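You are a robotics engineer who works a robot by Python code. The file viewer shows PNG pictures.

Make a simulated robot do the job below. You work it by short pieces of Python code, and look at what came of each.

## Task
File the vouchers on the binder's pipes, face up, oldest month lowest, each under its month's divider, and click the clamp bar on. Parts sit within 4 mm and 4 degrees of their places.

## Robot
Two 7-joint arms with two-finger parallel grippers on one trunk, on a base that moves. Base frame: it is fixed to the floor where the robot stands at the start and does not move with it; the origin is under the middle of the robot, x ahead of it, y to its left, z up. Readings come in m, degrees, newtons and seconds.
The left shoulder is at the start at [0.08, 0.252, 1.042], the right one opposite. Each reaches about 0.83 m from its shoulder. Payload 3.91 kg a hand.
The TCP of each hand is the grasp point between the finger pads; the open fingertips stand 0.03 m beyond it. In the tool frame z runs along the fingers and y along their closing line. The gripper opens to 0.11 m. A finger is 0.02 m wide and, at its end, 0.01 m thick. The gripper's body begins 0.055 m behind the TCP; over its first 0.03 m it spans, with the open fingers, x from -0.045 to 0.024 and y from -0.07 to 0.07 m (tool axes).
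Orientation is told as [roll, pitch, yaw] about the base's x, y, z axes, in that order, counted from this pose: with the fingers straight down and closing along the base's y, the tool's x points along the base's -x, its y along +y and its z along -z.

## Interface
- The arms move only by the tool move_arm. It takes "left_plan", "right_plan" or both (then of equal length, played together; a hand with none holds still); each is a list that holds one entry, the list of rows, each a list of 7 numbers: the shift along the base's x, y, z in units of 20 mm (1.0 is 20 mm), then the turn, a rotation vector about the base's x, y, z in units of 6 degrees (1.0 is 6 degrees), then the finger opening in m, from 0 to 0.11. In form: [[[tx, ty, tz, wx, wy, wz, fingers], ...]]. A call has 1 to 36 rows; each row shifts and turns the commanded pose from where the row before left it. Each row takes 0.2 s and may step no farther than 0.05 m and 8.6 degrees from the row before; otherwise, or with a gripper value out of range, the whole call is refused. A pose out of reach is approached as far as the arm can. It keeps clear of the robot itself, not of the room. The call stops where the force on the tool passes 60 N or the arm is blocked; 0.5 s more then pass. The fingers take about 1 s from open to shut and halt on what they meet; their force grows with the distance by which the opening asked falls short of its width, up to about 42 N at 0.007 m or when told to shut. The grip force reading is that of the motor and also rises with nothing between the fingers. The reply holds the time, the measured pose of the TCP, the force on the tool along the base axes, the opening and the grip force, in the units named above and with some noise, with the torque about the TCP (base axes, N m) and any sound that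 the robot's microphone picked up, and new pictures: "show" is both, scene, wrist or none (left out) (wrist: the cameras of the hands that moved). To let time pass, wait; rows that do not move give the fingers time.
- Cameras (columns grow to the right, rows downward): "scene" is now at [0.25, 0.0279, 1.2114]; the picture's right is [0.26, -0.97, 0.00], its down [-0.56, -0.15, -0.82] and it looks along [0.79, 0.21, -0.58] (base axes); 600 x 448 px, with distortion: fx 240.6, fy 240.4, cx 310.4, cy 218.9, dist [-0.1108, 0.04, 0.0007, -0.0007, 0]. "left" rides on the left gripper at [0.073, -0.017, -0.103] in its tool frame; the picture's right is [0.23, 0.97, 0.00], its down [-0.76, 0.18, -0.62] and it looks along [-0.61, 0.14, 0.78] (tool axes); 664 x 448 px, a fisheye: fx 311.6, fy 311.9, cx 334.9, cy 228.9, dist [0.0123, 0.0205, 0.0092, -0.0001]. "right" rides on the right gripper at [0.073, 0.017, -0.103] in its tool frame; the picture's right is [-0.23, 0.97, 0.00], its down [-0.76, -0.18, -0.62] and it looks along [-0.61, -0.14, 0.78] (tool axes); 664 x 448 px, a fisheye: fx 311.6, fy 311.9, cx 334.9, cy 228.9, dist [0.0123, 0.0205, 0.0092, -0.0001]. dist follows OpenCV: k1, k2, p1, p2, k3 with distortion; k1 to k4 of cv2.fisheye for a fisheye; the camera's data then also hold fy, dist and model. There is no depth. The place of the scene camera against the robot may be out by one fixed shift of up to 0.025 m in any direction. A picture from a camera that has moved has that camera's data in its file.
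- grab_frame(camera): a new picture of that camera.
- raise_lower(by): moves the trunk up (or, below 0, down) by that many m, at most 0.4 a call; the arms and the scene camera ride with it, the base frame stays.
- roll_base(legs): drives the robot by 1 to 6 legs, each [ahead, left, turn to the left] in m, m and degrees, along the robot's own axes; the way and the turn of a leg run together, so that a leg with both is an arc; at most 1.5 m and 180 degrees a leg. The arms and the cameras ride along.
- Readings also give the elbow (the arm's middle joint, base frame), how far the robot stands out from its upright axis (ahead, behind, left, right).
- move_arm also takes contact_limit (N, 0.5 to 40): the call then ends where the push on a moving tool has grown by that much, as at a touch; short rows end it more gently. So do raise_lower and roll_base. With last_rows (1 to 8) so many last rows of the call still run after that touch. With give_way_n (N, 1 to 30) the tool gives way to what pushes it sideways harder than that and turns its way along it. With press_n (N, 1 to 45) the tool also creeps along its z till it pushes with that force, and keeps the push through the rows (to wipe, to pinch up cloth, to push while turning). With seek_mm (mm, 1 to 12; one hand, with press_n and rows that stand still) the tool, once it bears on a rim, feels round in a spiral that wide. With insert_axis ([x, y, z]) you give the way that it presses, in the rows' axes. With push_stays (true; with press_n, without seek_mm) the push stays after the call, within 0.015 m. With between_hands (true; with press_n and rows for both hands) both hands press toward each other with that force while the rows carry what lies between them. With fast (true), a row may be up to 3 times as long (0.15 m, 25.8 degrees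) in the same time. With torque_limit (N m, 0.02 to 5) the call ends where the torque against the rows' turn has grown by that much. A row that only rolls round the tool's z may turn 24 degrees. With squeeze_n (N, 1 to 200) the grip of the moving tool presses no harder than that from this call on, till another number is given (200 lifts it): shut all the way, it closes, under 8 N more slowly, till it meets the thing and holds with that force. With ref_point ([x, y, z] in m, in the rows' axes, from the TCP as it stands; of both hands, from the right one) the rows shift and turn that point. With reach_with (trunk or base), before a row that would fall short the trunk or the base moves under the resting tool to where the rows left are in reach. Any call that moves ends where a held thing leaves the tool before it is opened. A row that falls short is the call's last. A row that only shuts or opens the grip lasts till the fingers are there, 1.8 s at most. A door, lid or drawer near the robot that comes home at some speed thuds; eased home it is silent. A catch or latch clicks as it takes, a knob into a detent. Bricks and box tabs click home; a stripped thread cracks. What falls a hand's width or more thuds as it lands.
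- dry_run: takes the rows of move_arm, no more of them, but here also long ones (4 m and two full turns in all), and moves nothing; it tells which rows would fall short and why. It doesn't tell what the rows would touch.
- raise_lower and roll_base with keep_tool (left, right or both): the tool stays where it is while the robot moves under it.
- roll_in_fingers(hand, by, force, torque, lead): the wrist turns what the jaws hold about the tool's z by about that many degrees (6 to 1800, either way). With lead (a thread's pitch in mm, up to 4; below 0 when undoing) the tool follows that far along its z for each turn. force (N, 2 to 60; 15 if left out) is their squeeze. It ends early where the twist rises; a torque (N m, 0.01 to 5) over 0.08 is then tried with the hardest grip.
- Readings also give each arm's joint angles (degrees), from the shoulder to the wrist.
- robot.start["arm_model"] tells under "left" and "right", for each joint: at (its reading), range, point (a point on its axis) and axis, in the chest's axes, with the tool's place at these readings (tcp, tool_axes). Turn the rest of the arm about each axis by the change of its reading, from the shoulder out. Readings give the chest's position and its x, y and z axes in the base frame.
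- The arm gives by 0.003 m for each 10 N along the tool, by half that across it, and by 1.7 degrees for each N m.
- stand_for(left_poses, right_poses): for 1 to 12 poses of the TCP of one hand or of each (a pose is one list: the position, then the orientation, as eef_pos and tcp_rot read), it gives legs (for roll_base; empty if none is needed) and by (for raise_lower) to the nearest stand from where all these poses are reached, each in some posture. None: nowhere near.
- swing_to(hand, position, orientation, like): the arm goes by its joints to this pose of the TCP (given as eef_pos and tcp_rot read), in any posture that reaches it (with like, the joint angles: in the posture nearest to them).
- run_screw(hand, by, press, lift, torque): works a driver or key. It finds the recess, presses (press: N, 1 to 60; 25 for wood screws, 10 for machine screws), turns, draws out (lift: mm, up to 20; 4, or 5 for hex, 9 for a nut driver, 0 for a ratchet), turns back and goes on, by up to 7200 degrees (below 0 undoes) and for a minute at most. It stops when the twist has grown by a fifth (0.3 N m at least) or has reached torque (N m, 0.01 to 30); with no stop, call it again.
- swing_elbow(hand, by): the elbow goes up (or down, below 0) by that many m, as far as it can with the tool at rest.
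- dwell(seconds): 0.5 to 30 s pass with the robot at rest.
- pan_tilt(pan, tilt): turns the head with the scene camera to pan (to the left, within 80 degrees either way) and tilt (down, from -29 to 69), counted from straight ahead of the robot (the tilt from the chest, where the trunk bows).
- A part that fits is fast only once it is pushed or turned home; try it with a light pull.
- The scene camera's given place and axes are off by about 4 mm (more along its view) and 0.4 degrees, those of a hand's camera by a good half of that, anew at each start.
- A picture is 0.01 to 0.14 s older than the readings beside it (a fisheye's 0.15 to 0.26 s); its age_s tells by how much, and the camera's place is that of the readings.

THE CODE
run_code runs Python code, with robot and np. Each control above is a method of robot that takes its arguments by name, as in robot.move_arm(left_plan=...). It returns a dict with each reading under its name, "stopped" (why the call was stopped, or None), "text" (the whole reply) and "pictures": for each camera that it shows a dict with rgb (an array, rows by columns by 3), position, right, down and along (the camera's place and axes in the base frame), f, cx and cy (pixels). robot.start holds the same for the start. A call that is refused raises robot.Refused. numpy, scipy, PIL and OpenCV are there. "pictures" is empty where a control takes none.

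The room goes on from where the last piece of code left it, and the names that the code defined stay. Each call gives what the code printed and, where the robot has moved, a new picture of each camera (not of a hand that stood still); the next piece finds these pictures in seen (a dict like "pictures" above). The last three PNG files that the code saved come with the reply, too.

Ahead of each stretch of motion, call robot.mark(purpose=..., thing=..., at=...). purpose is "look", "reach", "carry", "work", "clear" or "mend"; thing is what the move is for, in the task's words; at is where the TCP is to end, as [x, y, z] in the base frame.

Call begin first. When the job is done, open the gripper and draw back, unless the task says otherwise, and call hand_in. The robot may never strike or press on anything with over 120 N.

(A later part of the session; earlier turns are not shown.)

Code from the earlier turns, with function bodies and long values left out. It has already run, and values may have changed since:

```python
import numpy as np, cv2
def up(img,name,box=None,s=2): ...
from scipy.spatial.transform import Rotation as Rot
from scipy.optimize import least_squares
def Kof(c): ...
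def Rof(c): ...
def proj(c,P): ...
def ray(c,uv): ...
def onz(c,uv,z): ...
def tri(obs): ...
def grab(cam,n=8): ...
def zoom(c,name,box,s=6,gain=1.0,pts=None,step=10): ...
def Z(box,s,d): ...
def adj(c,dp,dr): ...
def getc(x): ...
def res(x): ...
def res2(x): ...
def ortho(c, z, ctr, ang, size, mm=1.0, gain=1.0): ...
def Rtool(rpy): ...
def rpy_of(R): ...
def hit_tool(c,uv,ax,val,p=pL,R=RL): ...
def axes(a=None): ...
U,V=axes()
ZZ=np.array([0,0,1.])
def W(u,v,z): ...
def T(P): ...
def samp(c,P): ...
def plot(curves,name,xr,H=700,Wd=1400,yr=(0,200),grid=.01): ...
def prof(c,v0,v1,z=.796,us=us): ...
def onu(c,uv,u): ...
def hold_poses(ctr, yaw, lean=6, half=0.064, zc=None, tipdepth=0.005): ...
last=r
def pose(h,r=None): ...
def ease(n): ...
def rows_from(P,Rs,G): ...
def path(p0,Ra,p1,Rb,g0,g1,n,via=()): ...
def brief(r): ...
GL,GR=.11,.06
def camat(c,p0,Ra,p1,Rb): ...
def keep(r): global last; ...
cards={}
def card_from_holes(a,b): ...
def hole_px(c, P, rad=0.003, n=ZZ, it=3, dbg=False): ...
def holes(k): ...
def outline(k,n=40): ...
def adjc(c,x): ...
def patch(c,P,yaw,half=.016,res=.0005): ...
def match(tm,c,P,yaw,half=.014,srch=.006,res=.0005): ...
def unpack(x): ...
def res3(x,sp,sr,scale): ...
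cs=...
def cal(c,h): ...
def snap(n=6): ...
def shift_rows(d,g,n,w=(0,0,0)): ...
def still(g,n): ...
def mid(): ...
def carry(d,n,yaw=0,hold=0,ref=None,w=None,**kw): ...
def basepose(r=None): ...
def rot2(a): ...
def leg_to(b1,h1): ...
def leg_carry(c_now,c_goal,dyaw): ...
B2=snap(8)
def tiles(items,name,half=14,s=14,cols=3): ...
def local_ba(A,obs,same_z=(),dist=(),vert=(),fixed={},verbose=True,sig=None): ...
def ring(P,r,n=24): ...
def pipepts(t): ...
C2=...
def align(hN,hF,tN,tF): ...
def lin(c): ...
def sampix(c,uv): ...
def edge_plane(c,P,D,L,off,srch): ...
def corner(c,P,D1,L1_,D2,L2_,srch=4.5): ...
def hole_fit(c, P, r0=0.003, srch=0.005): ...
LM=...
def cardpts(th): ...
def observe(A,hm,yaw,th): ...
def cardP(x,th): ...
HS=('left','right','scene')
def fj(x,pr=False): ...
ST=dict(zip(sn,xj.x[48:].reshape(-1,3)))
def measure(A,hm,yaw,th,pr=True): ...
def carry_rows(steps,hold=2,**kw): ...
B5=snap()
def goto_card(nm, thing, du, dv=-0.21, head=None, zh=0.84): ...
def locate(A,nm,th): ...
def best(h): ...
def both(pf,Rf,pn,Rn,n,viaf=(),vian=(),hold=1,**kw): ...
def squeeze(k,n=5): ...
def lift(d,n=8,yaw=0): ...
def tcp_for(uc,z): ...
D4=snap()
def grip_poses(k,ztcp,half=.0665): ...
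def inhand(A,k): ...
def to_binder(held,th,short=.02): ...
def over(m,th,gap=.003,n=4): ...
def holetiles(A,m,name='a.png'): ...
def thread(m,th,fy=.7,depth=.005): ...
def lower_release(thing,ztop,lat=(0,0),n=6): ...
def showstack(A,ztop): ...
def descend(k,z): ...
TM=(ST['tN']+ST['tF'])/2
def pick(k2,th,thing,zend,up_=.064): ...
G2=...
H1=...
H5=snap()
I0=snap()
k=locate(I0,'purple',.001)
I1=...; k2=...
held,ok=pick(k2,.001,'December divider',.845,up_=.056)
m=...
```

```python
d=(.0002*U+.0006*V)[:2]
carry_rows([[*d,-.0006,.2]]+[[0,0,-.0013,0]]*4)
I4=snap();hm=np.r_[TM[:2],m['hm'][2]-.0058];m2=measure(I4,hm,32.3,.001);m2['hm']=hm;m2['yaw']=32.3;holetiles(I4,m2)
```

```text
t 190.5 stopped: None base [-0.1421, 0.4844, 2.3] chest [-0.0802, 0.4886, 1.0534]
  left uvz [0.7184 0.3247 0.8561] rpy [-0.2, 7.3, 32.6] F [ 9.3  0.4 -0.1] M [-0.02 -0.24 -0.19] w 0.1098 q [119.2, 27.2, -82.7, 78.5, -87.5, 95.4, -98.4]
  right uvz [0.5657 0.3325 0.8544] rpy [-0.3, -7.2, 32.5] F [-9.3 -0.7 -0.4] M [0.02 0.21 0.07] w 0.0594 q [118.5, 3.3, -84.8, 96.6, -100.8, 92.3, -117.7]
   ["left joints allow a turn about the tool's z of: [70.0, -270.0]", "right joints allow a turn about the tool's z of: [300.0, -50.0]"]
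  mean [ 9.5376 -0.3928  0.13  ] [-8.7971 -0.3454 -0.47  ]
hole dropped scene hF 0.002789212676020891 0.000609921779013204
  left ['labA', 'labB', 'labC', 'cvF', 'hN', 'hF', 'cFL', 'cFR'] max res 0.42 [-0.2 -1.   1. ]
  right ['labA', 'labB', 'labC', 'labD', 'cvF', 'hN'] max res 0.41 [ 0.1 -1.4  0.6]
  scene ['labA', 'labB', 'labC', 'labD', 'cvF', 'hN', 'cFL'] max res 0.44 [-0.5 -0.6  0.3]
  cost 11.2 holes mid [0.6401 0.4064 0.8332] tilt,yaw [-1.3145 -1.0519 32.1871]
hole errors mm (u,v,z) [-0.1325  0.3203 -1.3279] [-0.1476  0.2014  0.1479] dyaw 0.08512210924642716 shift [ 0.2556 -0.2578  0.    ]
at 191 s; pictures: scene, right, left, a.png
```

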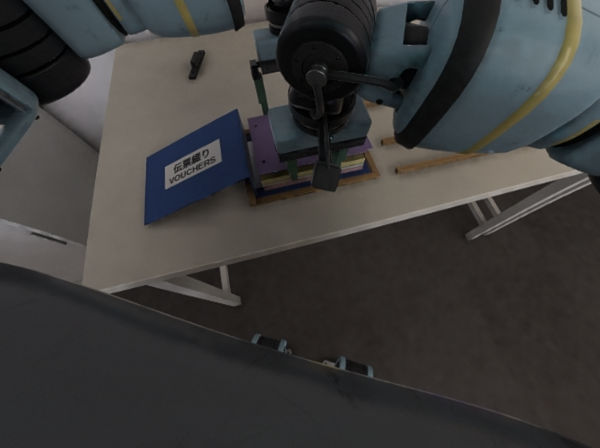

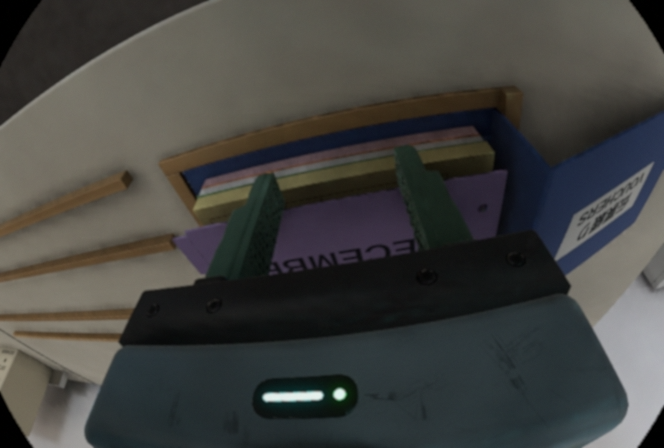

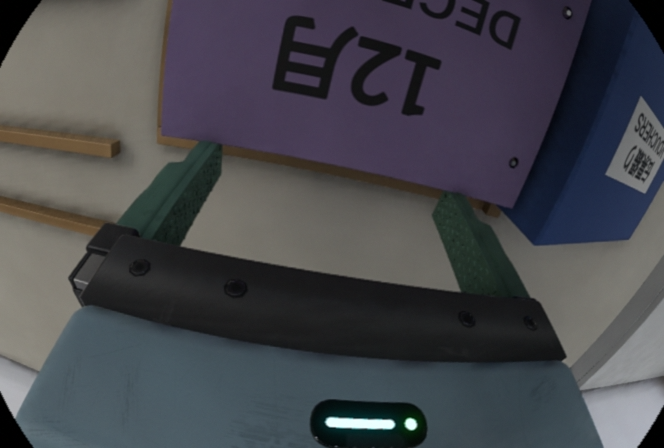

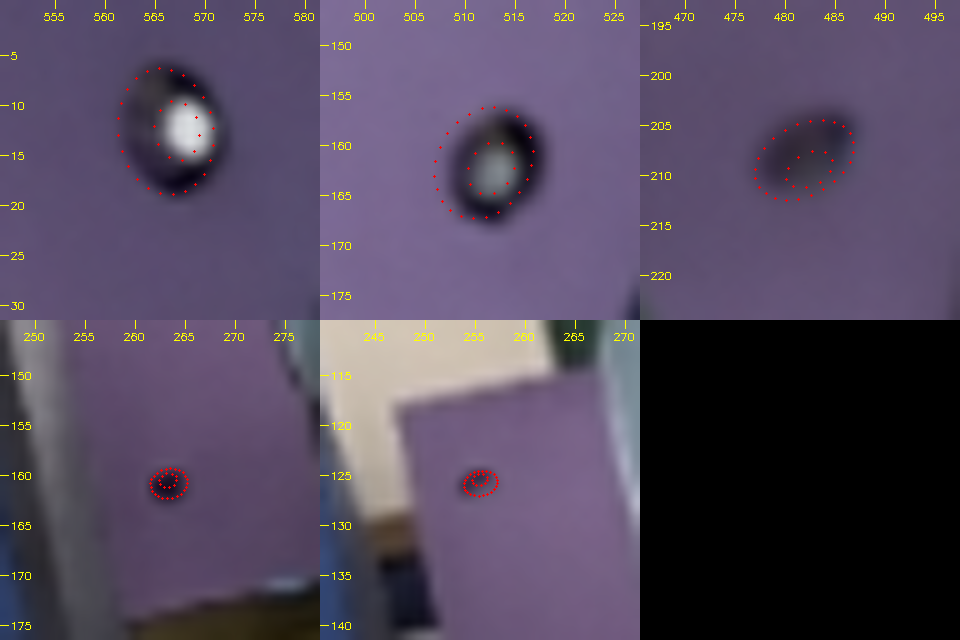

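```python
z=(best('left')[0][2]+best('right')[0][2])/2
carry(-.0002*V+(.8134+.031-z)*ZZ,5,hold=1)
robot.mark(purpose="clear",thing="December divider",at=[float(x) for x in pose('left')[0]+.008*U])
keep(robot.move_arm(left_plan=[shift_rows(.011*U,GL,5)],right_plan=[shift_rows(-.011*U,GR,5)]));brief(last)
I5=snap();showstack(I5,.8146)
Pb=W(1.0,.53,.79)
bv=[(B2,'scene'),(G2,'scene'),(I5,'scene'),(H1,'left'),(I1,'left'),(D4,'left')]
tiles([(A[h],proj(cal(A[h],h),Pb)[0],2.5) for A,h in bv],'c.png',half=36,s=6)
```

```text
t 192.0 stopped: None base [-0.1421, 0.4844, 2.3] chest [-0.0802, 0.4885, 1.0534]
  left uvz [0.7181 0.3241 0.8452] rpy [-0.1, 7.3, 32.6] F [ 9.5 -0.9  0.1] M [ 0.01 -0.28 -0.15] w 0.1098 q [118.2, 27.2, -83.0, 78.5, -88.2, 94.5, -98.5]
  right uvz [0.5653 0.3313 0.8439] rpy [-0.2, -7.2, 32.5] F [-10.1  -0.5   2. ] M [0.06 0.19 0.07] w 0.0594 q [117.7, 3.4, -85.6, 96.5, -101.7, 91.4, -117.8]
   ["left joints allow a turn about the tool's z of: [70.0, -270.0]", "right joints allow a turn about the tool's z of: [300.0, -50.0]"]
t 193.4 stopped: None base [-0.1421, 0.4844, 2.3] chest [-0.0801, 0.4886, 1.0534]
  left uvz [0.7254 0.3238 0.8445] rpy [0.0, 8.0, 32.5] F [ 0.4 -0.5  0.5] M [ 0.01 -0.01  0.  ] w 0.1098 q [118.3, 26.4, -82.9, 75.6, -87.7, 95.0, -100.6]
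  right uvz [0.5567 0.3304 0.843 ] rpy [-0.1, -7.7, 32.2] F [0.4 0.2 0.2] M [ 0.02 -0.02 -0.02] w 0.0594 q [117.5, 4.6, -85.7, 99.3, -102.3, 91.4, -116.0]
   ["left joints allow a turn about the tool's z of: [70.0, -270.0]", "right joints allow a turn about the tool's z of: [300.0, -50.0]"]
at 193 s; pictures: scene, right, left, a.png, b.png, c.png
```

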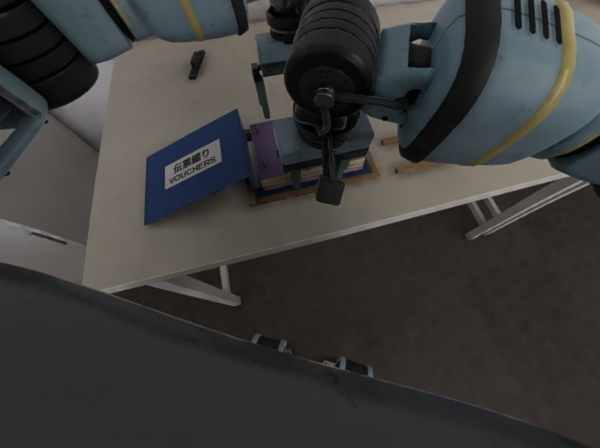

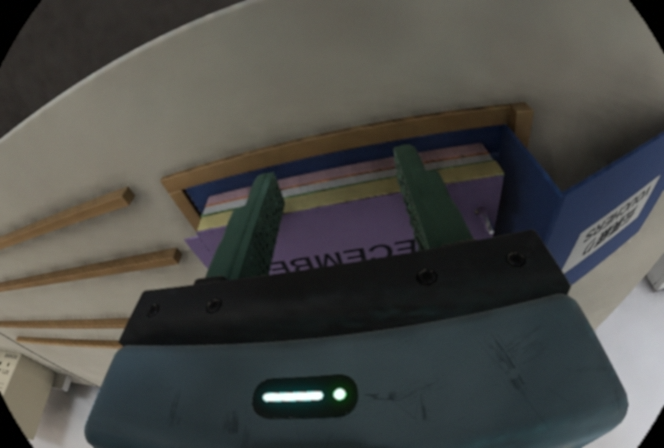

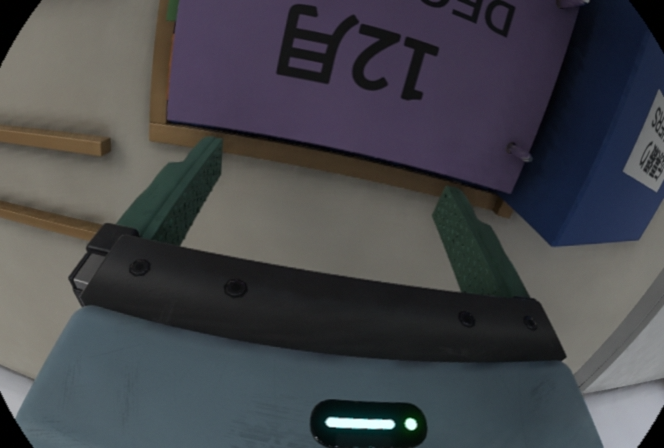

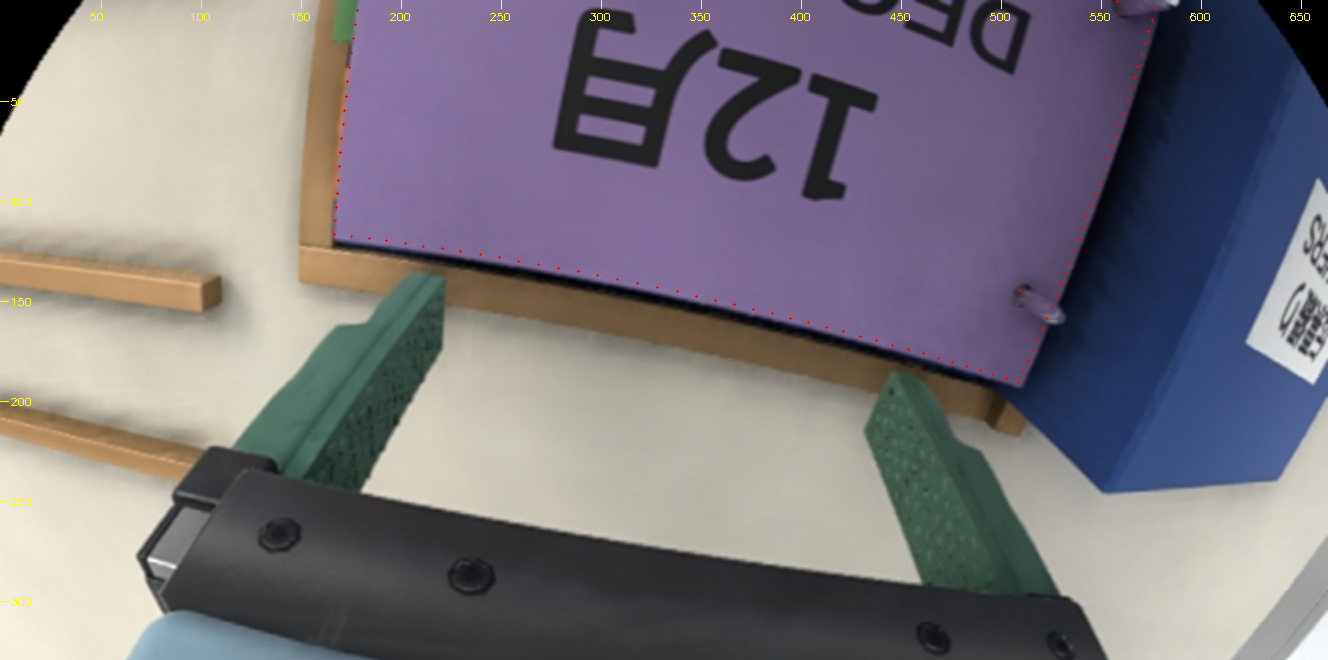

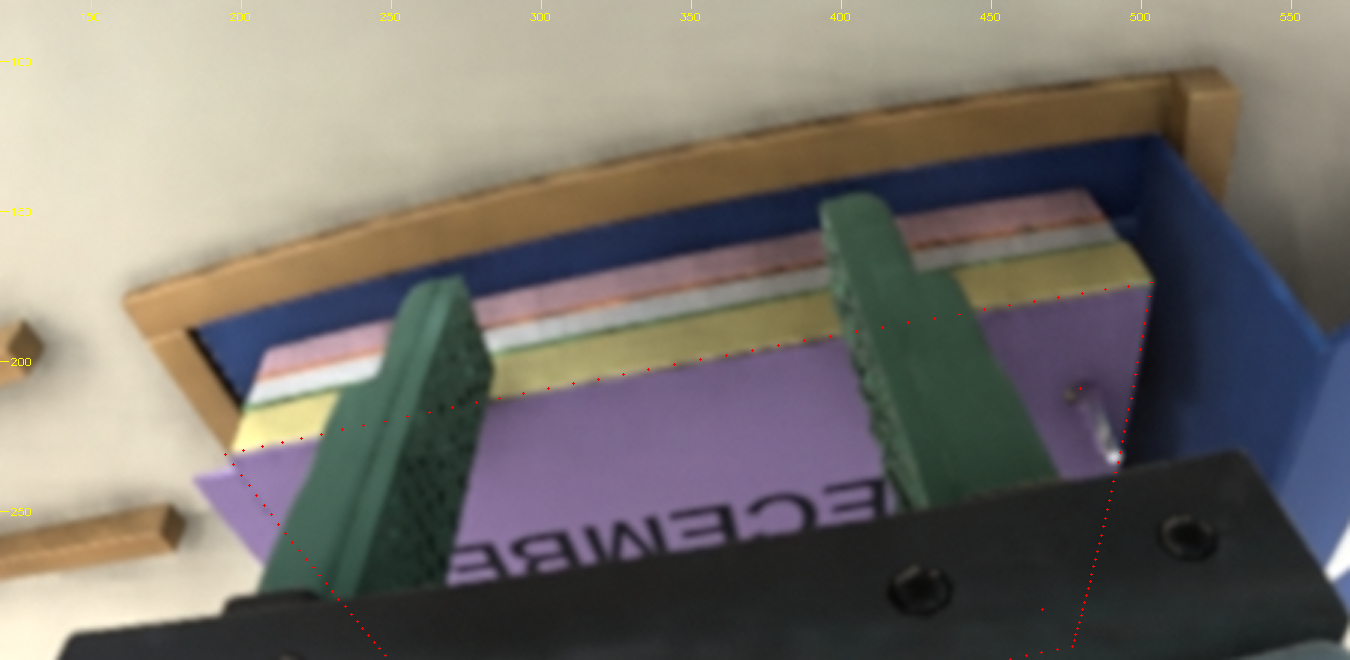

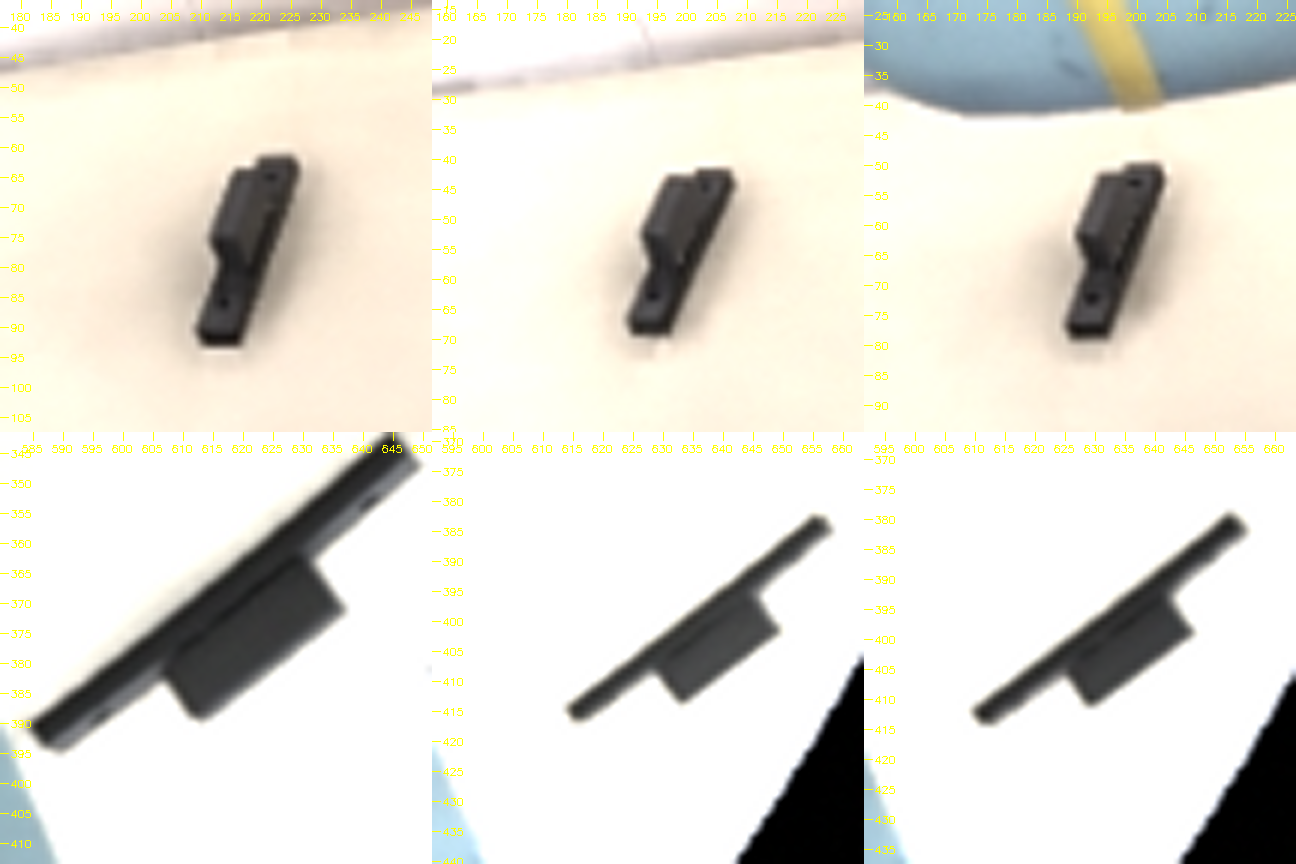

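```python
cb=[cal(A[h],h) for A,h in bv]
a,e1=tri(list(zip(cb[:4],map(np.array,[(214,85.5),(194.3,62.7),(192.4,72),(641,353)]))));b,e2=tri(list(zip(cb[:4],map(np.array,[(221.8,65),(203,44.7),(199.5,53),(595.5,389.3)]))))
print(T(a),T(b),e1,e2,np.linalg.norm(a-b),np.degrees(np.arctan2(*(b-a)[1::-1])))
def boxes(x):
    c=x[:3];u,v=axes(x[3]*1000);L,Wd,Th,l,w,hh=x[4:10]
    f=lambda L,Wd,z0,z1:np.array([c+i*L/2*u+j*Wd/2*v+z*ZZ for i in(-1,1) for j in(-1,1) for z in(z0,z1)])
    return f(L,Wd,0,Th),f(l,w,Th,Th+hh)
from scipy.spatial import ConvexHull
def sil(c,x,px):
    ds=[]
    for Bx in boxes(x):
        eq=ConvexHull(proj(c,Bx)).equations;ds.append((px@eq[:,:2].T+eq[:,2]).max(1))
    return 1/(1+np.exp(np.clip(np.minimum(*ds)/.45,-30,30)))
xb=np.r_[(a+b)/2-.006*ZZ,np.degrees(np.arctan2(*(b-a)[1::-1]))/1000,.11,.016,.006,.045,.01,.018]
data=[]
for c in cb+[cs[0]]:
    q=proj(c,np.vstack(boxes(xb)));lo=np.floor(q.min(0)-5).astype(int);hi=np.minimum(np.ceil(q.max(0)+5).astype(int),[c['rgb'].shape[1],448])
    g=np.mgrid[lo[0]:hi[0],lo[1]:hi[1]].reshape(2,-1).T;im=(c['rgb'].mean(-1)[g[:,1],g[:,0]]/255)**1.6;bg=np.percentile(im,60);fg=np.percentile(im,6)
    data.append((c,g.astype(float),np.clip((bg-im)/(bg-fg),0,1)))
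def fb(x): return np.concatenate([sil(c,x,g+x[10+2*i:12+2*i]*1000)-m_ for i,(c,g,m_) in enumerate(data)]+[x[10:]*1000*.7])
sb=least_squares(fb,np.r_[xb,np.zeros(2*len(data))],x_scale=.001,diff_step=None);xb=sb.x[:10]
print(T(xb[:3]),xb[3:]*1000,sb.x[10:]*1000)
```

```text
[0.9479 0.5289 0.7893] [1.0263 0.5083 0.7876] [array([-0.2,  0.2]), array([ 0. , -0.2]), array([ 0.1, -0.1]), array([-0. , -0.2])] [array([-0.5, -0.2]), array([-0.1, -0.3]), array([ 0.3, -0.2]), array([-0.1, -1.1])] 0.08105418211344426 17.480714929323618
[0.987  0.5184 0.7819] [ 17.0682 109.0753  18.8912   6.7254  42.624   12.2041  15.269 ] [-0.19   -0.8087 -0.2027 -0.8678 -0.0874 -0.9225 -0.362  -0.401  -0.4545 -0.4052  0.7074 -1.1036 -0.3244  0.3095]
at 193 s; pictures: none, as the robot has not moved
```

```python
print('spine inner face',T(onz(C2['right'],[(534.5,124.3)],.7835)),T(onz(B5['right_c'],[(488.5,138)],.7835)))
BAR=dict(c=np.r_[xb[:2],.781],yaw=17.2)
step=.085*U
Rb=Rtool([0,0,BAR['yaw']]);pf=np.r_[BAR['c'][:2],.875]-step
pn=W(.57,.19,.90)-step;Rn=pose('right')[1]
robot.mark(purpose="reach",thing="clamp bar",at=[float(x) for x in np.r_[BAR['c'][:2],.82]])
p0=best('left');q0=best('right')
LP=path(*p0,pf,Rb,GL,.05,11,[p0[0]+.06*ZZ+.02*U,pf+.03*ZZ-.05*V]);RP=path(*q0,pn,Rn,GR,GR,11,[q0[0]+.05*ZZ-.01*U])
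g=robot.dry_run(left_plan=[LP],right_plan=[RP]);print(g['text'])
if g['text'].startswith('every row'):
    keep(robot.move_arm(left_plan=[LP],right_plan=[RP]));brief(last);GL=.05
    if not last['stopped']:
        b0,h0=basepose();keep(robot.roll_base(legs=[leg_to(b0+step[:2],h0)]));brief(last)
        J0=snap(8)
        def barpts(x):
            u,v=axes(x[3]*1000);return np.vstack(boxes(x)+tuple(ring(x[:3]+x[6]*ZZ+s*.04*u,.003,12) for s in(-1,1)))
        zoom(J0['left'],'a.png',(200,20,460,280),4,2.5,pts=proj(cal(J0['left'],'left'),barpts(xb)),step=20)
```

```text
spine inner face [[0.5856 0.4308 0.7835]] [[0.5855 0.4307 0.7835]]
every row is in reach
t 196.2 stopped: None base [-0.1421, 0.4844, 2.3] chest [-0.0801, 0.4886, 1.0534]
  left uvz [0.9015 0.5174 0.8767] rpy [0.2, 0.0, 17.0] F [0.5 0.3 0. ] M [ 0.02 -0.   -0.01] w 0.0494 q [122.2, 42.5, -82.5, 57.7, -94.4, 95.3, -150.6]
  right uvz [0.4848 0.1914 0.8996] rpy [0.0, -7.9, 32.3] F [-0.5  0.9  0.7] M [-0.    0.01  0.  ] w 0.0594 q [120.2, 30.9, -78.0, 118.0, -94.3, 96.1, -123.8]
   ["left joints allow a turn about the tool's z of: [20.0, -320.0]", "right joints allow a turn about the tool's z of: [300.0, -40.0]"]
t 197.7 stopped: None base [-0.0697, 0.5334, 2.5] chest [-0.003, 0.5327, 1.0535]
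  left uvz [0.9897 0.5157 0.8763] rpy [0.2, 0.0, 17.1] F [-0.4 -0.4 -0.5] M [0.02 0.01 0.01] w 0.0494 q [122.3, 42.5, -82.5, 57.7, -94.4, 95.3, -150.5]
  right uvz [0.5732 0.1883 0.8995] rpy [-0.1, -7.9, 32.4] F [ 0.4 -0.   0.2] M [0.01 0.01 0.02] w 0.0594 q [120.2, 30.9, -78.0, 118.0, -94.3, 96.1, -123.8]
at 198 s; pictures: scene, right, left, a.png
```

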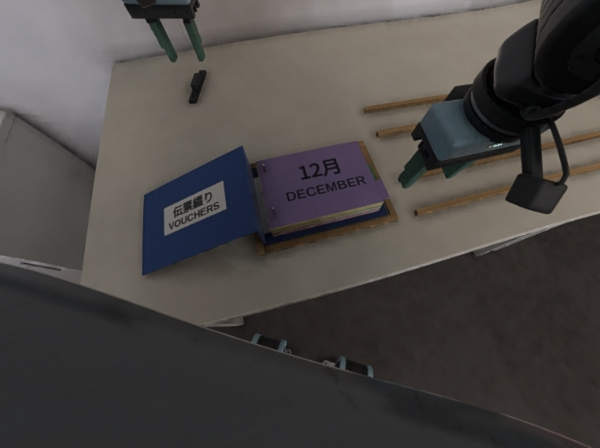

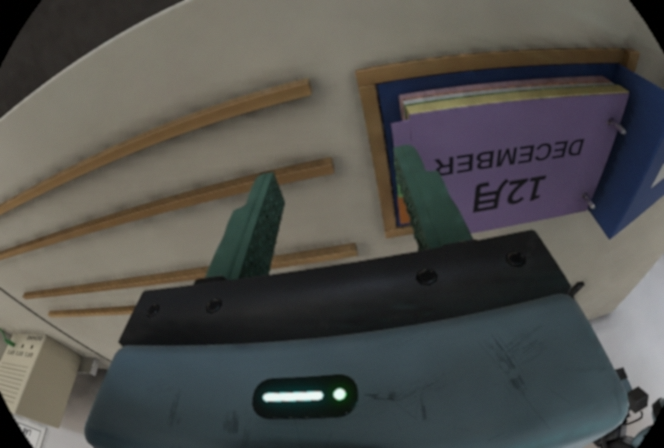

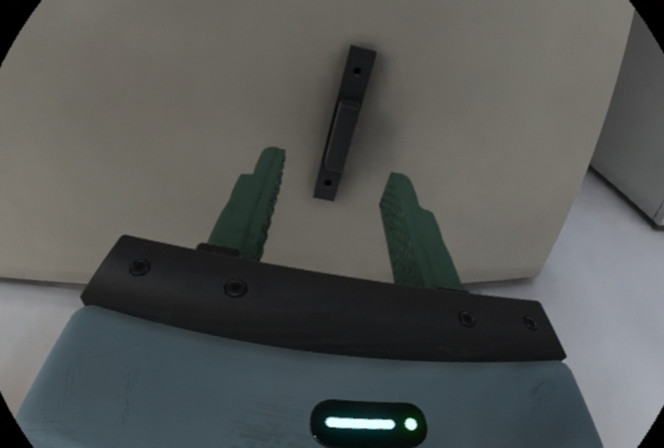

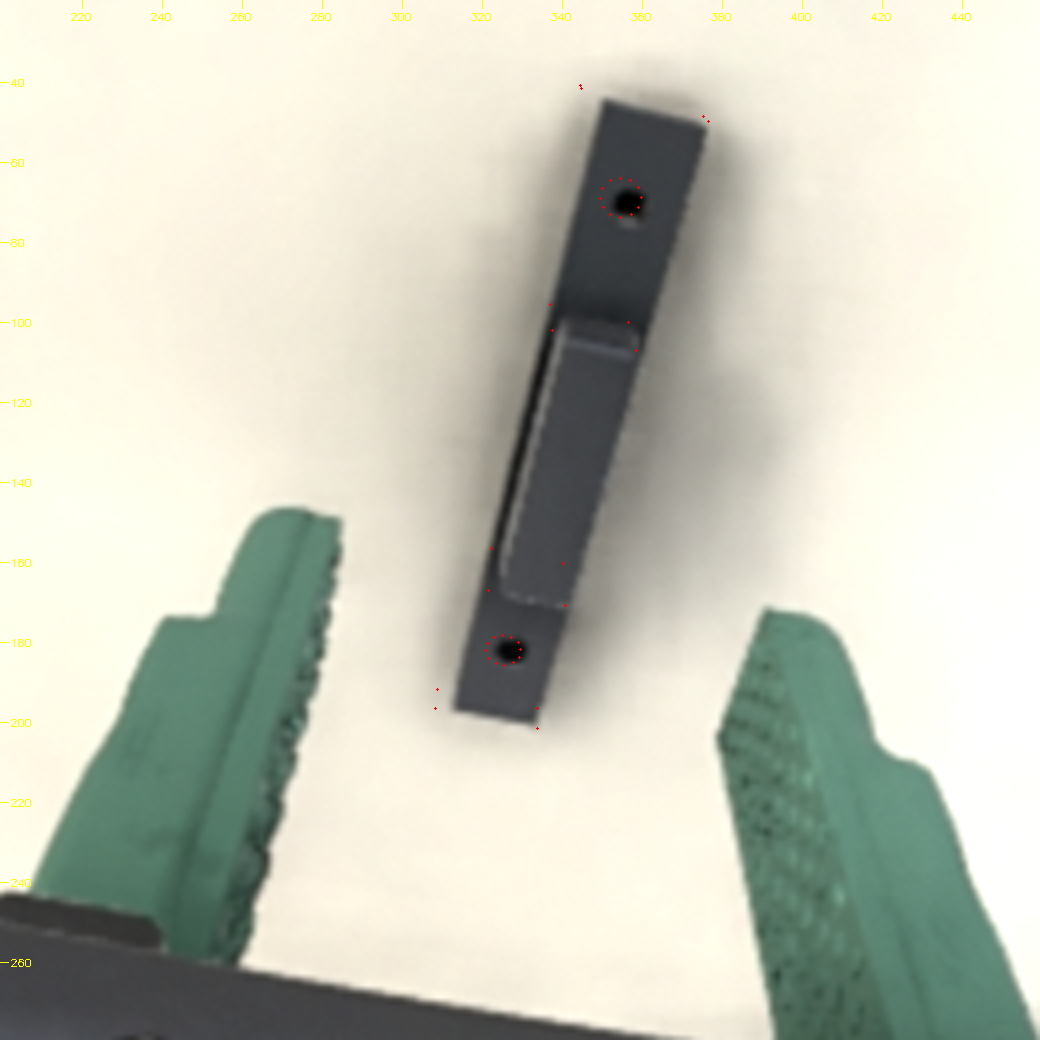

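```python
c=cal(J0['left'],'left');q=Z((200,20),4,dict(hN=(629,203),hF=(510,650),a=(604,99),b=(708,126),c=(453,711),d=(534,724),f1=(562,336),f2=(637,354),f3=(501,594),f4=(570,607)))
zz=c['position'][2]-(c['position'][2]-.787)*.08/np.linalg.norm(np.subtract(*onz(c,[q['hN'],q['hF']],.787)))
Q={k_:onz(c,v_,zz+(.016 if k_[0]=='f' else 0))[0] for k_,v_ in q.items()}
bc=(Q['hN']+Q['hF'])/2;byaw=np.degrees(np.arctan2(*(Q['hF']-Q['hN'])[1::-1]));u_,v_=axes(byaw)
print(zz,T(bc),byaw,{k_:np.round([(p-bc)@u_*1000,(p-bc)@v_*1000],1).tolist() for k_,p in Q.items()})
Rb=Rtool([0,0,byaw]);pf=np.r_[bc[:2],.8195]
def left(p,R,n,g1=None,via=(),hold=1,**kw):
    global GL
    g1=GL if g1 is None else g1
    r=keep(robot.move_arm(left_plan=[path(*best('left'),p,R,GL,g1,n,via)+still(g1,hold)],**kw));GL=g1;brief(r);print('  aim',T(p),'got',T(best('left')[0]),r.get('left_mean force'));return r
left(pf,Rb,6,.028,via=[pf+.03*ZZ])
if not last['stopped'] and abs(last['left_contact_force'][2])<3:
    keep(robot.move_arm(left_plan=[still(0.,2)]));GL=0.;brief(last);print(last['left_grip_force'])
J1=snap(8);zoom(J1['left'],'a.png',(220,20,460,280),4,2.8,step=20)
```

```text
0.7867823605617463 [0.9881 0.5195 0.7868] 16.8219794975676 {'hN': [-40.0, 0.0], 'hF': [40.0, 0.0], 'a': [-54.4, -7.5], 'b': [-54.4, 8.2], 'c': [54.8, -7.3], 'd': [54.2, 7.7], 'f1': [-21.3, -6.0], 'f2': [-21.3, 5.0], 'f3': [21.4, -5.3], 'f4': [21.2, 5.8]}
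t 199.5 stopped: None base [-0.0693, 0.5336, 2.5] chest [-0.0031, 0.5326, 1.0535]
  left uvz [0.9882 0.5201 0.8189] rpy [0.1, 0.1, 16.5] F [-0.3  0.5 -0.4] M [-0.01 -0.01 -0.01] w 0.0274 q [116.8, 43.4, -83.0, 58.9, -95.5, 89.6, -150.6]
  right uvz [0.5733 0.1883 0.8997] rpy [-0.1, -7.9, 32.4] F [ 1.  -0.1 -0.5] M [-0.02 -0.01  0.  ] w 0.0594 q [120.2, 30.9, -78.0, 118.0, -94.3, 96.1, -123.8]
   ["left joints allow a turn about the tool's z of: [20.0, -320.0]"]
  aim [0.9881 0.5195 0.8195] got [0.9879 0.5196 0.8191] None
t 200.3 stopped: None base [-0.0693, 0.5336, 2.5] chest [-0.0032, 0.5326, 1.0535]
  left uvz [0.9882 0.5193 0.8202] rpy [0.1, 0.1, 16.5] F [-0.   0.4  1.3] M [-0.   -0.04 -0.03] w 0.0109 q [116.8, 43.3, -83.0, 58.8, -95.4, 89.7, -150.7]
  right uvz [0.5732 0.1882 0.8997] rpy [-0.1, -7.9, 32.4] F [0.  0.4 0.2] M [-0.03  0.04 -0.02] w 0.0594 q [120.2, 30.9, -78.0, 118.0, -94.3, 96.1, -123.8]
   ["left joints allow a turn about the tool's z of: [20.0, -320.0]"]
42.2
at 200 s; pictures: scene, left, a.png
```

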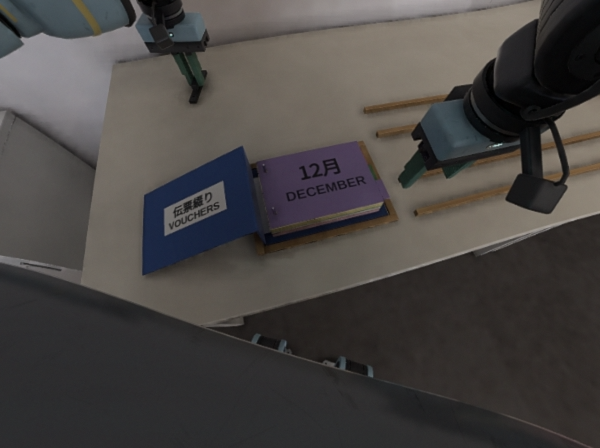

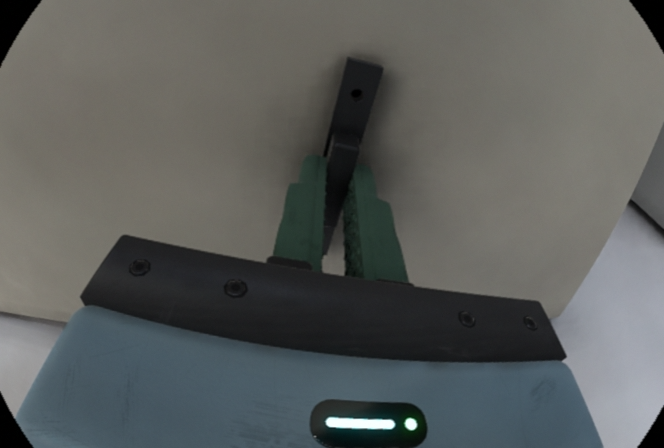

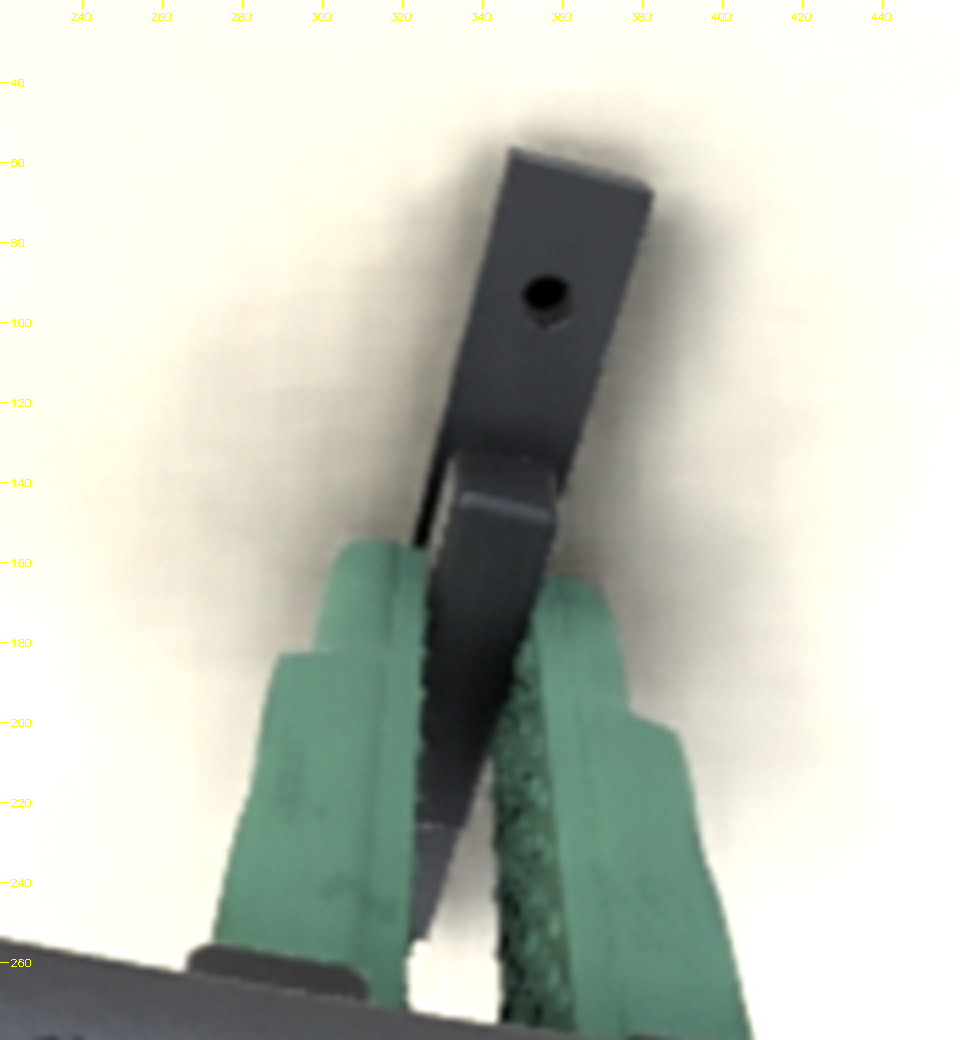

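```python
Rt=Rtool([0,0,32.3]);pf=np.r_[TM[:2],.882];p0=best('left')[0]
robot.mark(purpose="carry",thing="clamp bar",at=[float(x) for x in np.r_[TM[:2],.854]])
via=[p0+.11*ZZ,W(.80,.39,.92),pf+.045*ZZ-.005*V]
g=robot.dry_run(left_plan=[path(*best('left'),pf,Rt,0,0,16,via)]);print(g['text'])
if g['text'].startswith('every row'):
    left(pf,Rt,16,via=via,hold=2)
    J2=snap(10)
    zoom(J2['left'],'a.png',(220,0,664,300),3,2.2,step=20)
    zoom(J2['right'],'b.png',(554,90,664,250),7,2.4)
    zoom(J2['scene'],'c.png',(220,130,310,250),9,2.2)
```

```text
every row is in reach
t 204.0 stopped: None base [-0.0693, 0.5336, 2.5] chest [-0.0031, 0.5326, 1.0536]
  left uvz [0.6399 0.4043 0.8814] rpy [-0.1, 0.0, 32.3] F [-0.4 -0.2 -1.3] M [ 0.01 -0.02 -0.01] w 0.0109 q [120.7, 39.1, -81.4, 126.8, -87.7, 96.7, -62.5]
  right uvz [0.5732 0.1882 0.8998] rpy [-0.1, -7.9, 32.4] F [-0.4  0.1  0. ] M [0.03 0.01 0.01] w 0.0594 q [120.2, 30.9, -78.0, 118.0, -94.3, 96.1, -123.8]
   ["left joints allow a turn about the tool's z of: [110.0, -230.0]"]
  aim [0.6402 0.4061 0.882 ] got [0.6404 0.4045 0.8811] [-0.3, -0.03, -0.17]
at 204 s; pictures: scene, left, a.png, b.png, c.png
```

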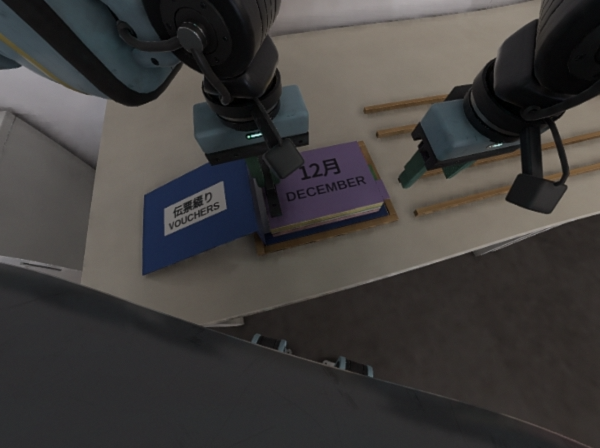

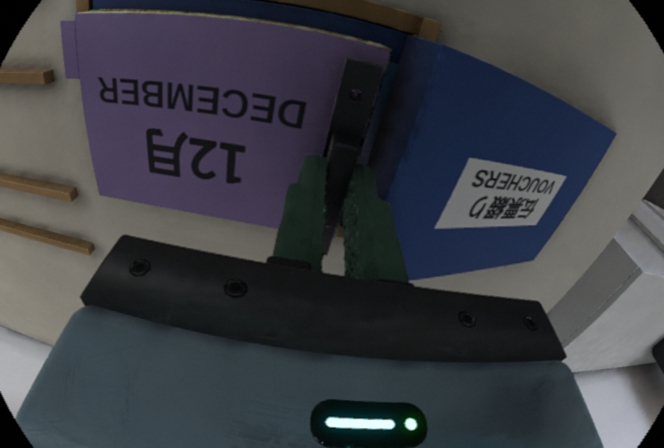

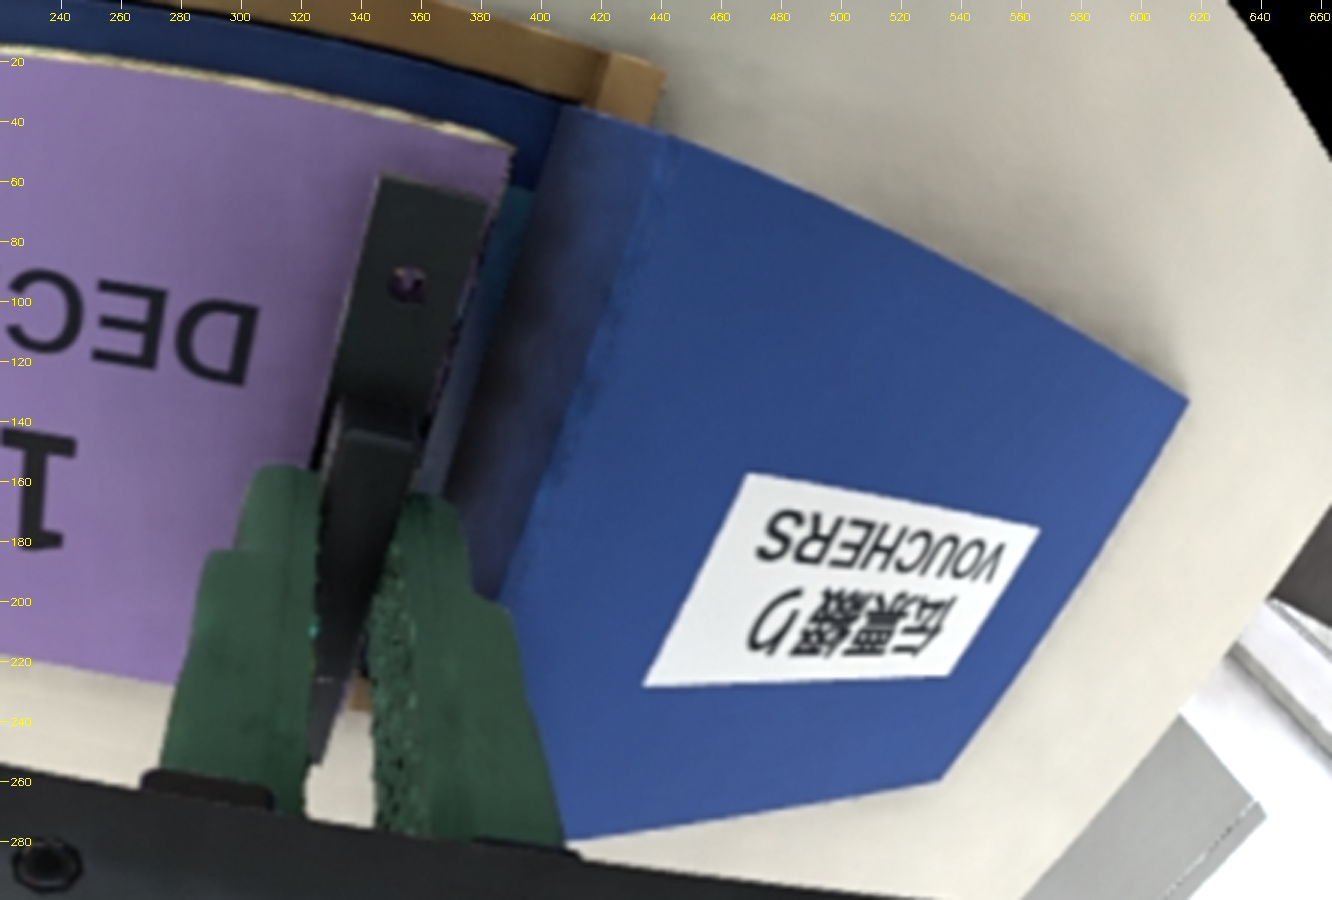

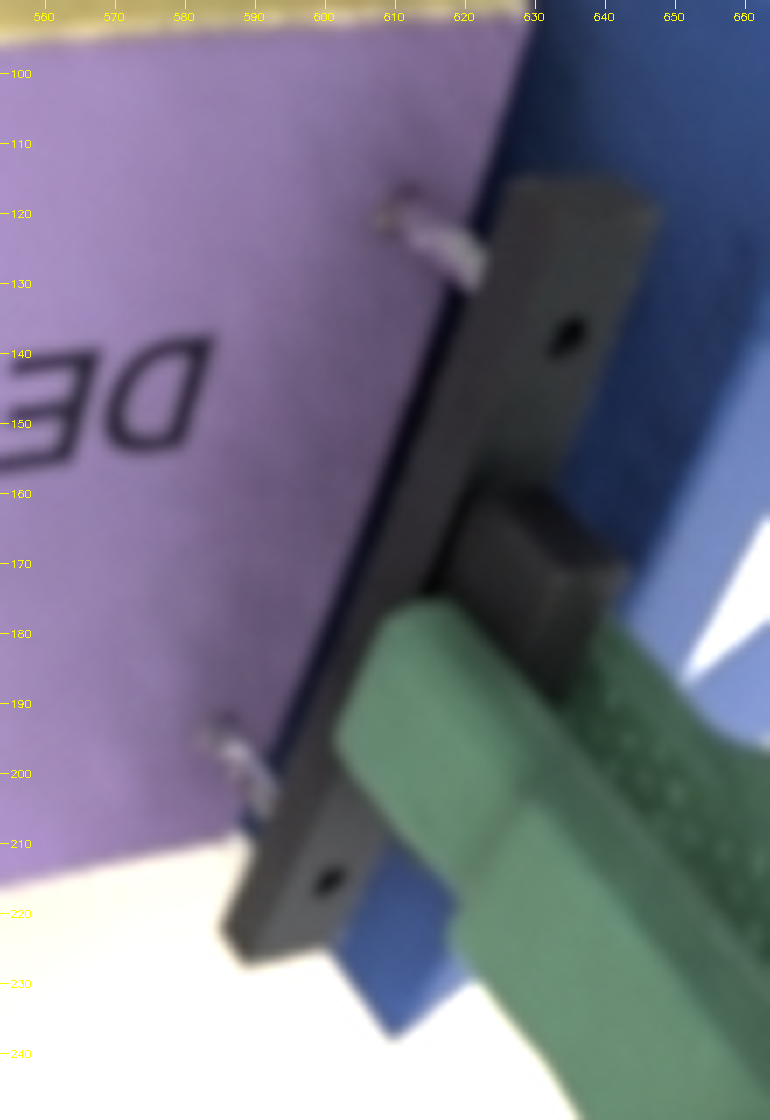

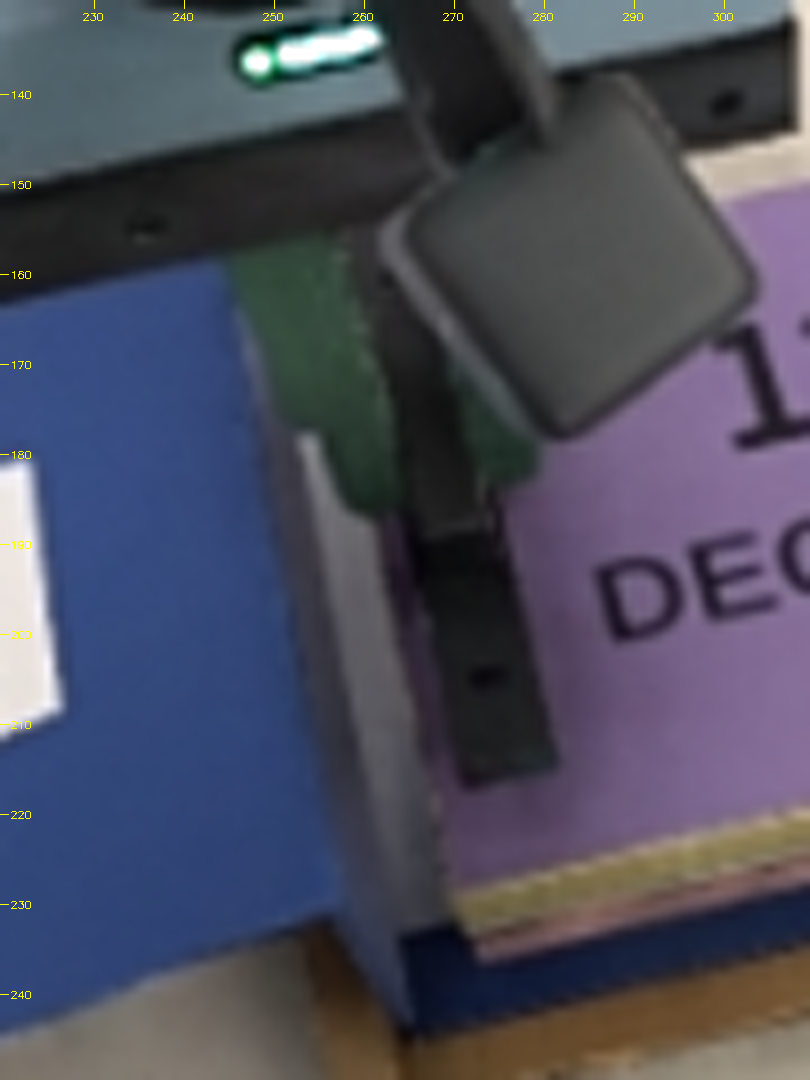

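```python
c1=cal(J1['left'],'left')
bp=Z((220,20),4,dict(hN=(548,300),NR=(510,155),NL=(654,194),FL=(430,939),fr=(462,500),fl=(553,518),sideR=(438,452)))
Q={k_:onz(c1,v_,.787+(.016 if k_[0]=='f' else 0))[0] for k_,v_ in bp.items()}
u_,v_=axes(16.5);print({k_:np.round([(p-Q['hN'])@u_*1000,(p-Q['hN'])@v_*1000],1).tolist() for k_,p in Q.items()})
def register(A,h,keys,extra={}):
    lin(A[h]);c=cal(A[h],h);o={k_:corner(c,*LM[k_]) for k_ in keys};o={k_:v_ for k_,v_ in o.items() if v_ is not None};o.update(extra);return o
tiles([(J0['right'],proj(cal(J0['right'],'right'),ST[k_])[0],2.2,proj(cal(J0['right'],'right'),pipepts(ST[k_]))) for k_ in ('tN','tF')]+[(J2['left'],(355,94),3.5),(J2['left'],(327,250),3),(J2['right'],(634,137),4),(J2['right'],(600,215),4)],'a.png')
BM=dict(hN=[-.04,0,0],hF=[.04,0,0],NR=[-.0545,-.008,0],NL=[-.0545,.008,0],FL=[.0545,.008,0])
def barP(x):
    R=Rot.from_rotvec(x[3]*U+x[4]*V).as_matrix()@Rot.from_euler('z',x[5]).as_matrix();return {k_:x[:3]+R@np.array(p) for k_,p in BM.items()}
def measure_bar(A,O,z0):
    def f(y,pr=False):
        P=dict(ST,**barP(y[18:]));r=[]
        for i,h in enumerate(HS):
            ks=list(O[h]);c=adj(cal(A[h],h),y[6*i:6*i+3],y[6*i+3:6*i+6]);e=proj(c,[P[k_] for k_ in ks])-np.array([O[h][k_] for k_ in ks]);A[h+'_c']=c
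            r+=list((e/np.array([dict(tN=.6,tF=.6,cvF=.5,NR=.5,NL=.5,FL=.5).get(k_,.3) for k_ in ks])[:,None]).ravel())
            if pr: print(h,dict(zip(ks,e.round(1).tolist())),(y[6*i:6*i+3]*1000).round(1))
        return np.array(r+list(y[:18]/np.tile([.0012]*3+[.003]*3,3))+list(y[21:23]/.007))
    s=least_squares(f,np.r_[np.zeros(18),TM[:2],z0,0,0,np.radians(32.3)],x_scale=.001,loss='soft_l1');f(s.x,True);y=s.x[18:];P=barP(y)
    print('cost',s.cost,'err mm',T(P['hN']-ST['tN'])*1000,T(P['hF']-ST['tF'])*1000,np.degrees(y[3:]));return y
inb={k_:bp[k_] for k_ in ('hN','NR','NL','FL')}
OB=dict(left=register(J2,'left',['labA','labB','labC','labD','cvF'],inb),scene=register(J2,'scene',['labA','labB','labC','labD','cvF'],dict(hN=np.array([273.2,204.5]))),right=dict(hN=np.array([634.3,137.2]),hF=np.array([600.5,215.4]),labB=np.array([650.3,188.3])))
y=measure_bar(J2,OB,.849)
```

```text
{'hN': [0.0, 0.0], 'NR': [-14.7, -7.9], 'NL': [-14.5, 7.9], 'FL': [94.6, 7.6], 'fr': [19.2, -5.2], 'fl': [19.0, 4.5], 'sideR': [20.4, -7.7]}
left {'labA': [-0.1, -0.1], 'labB': [-0.1, 0.1], 'labC': [-0.1, 0.2], 'labD': [0.1, -0.1], 'cvF': [0.2, -0.0], 'hN': [0.0, -0.1], 'NR': [-0.2, 0.2], 'NL': [0.4, -0.1], 'FL': [0.3, 0.1]} [-1.3 -1.6  0.1]
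right {'hN': [0.0, 0.2], 'hF': [-0.4, 0.0], 'labB': [0.3, -0.5]} [ 0.8 -0.1  0.2]
scene {'labA': [-0.1, -0.1], 'labB': [-0.0, -0.1], 'labC': [0.1, -0.1], 'labD': [-0.1, 0.1], 'cvF': [-0.2, 0.1], 'hN': [0.5, 0.3]} [-0.5 -1.5  0.8]
cost 7.749877197023676 err mm [-2.7827 -3.1097 13.5165] [-2.7845 -3.2399 13.7355] [-0.015  -0.1519 32.191 ]
at 204 s; pictures: a.png
```

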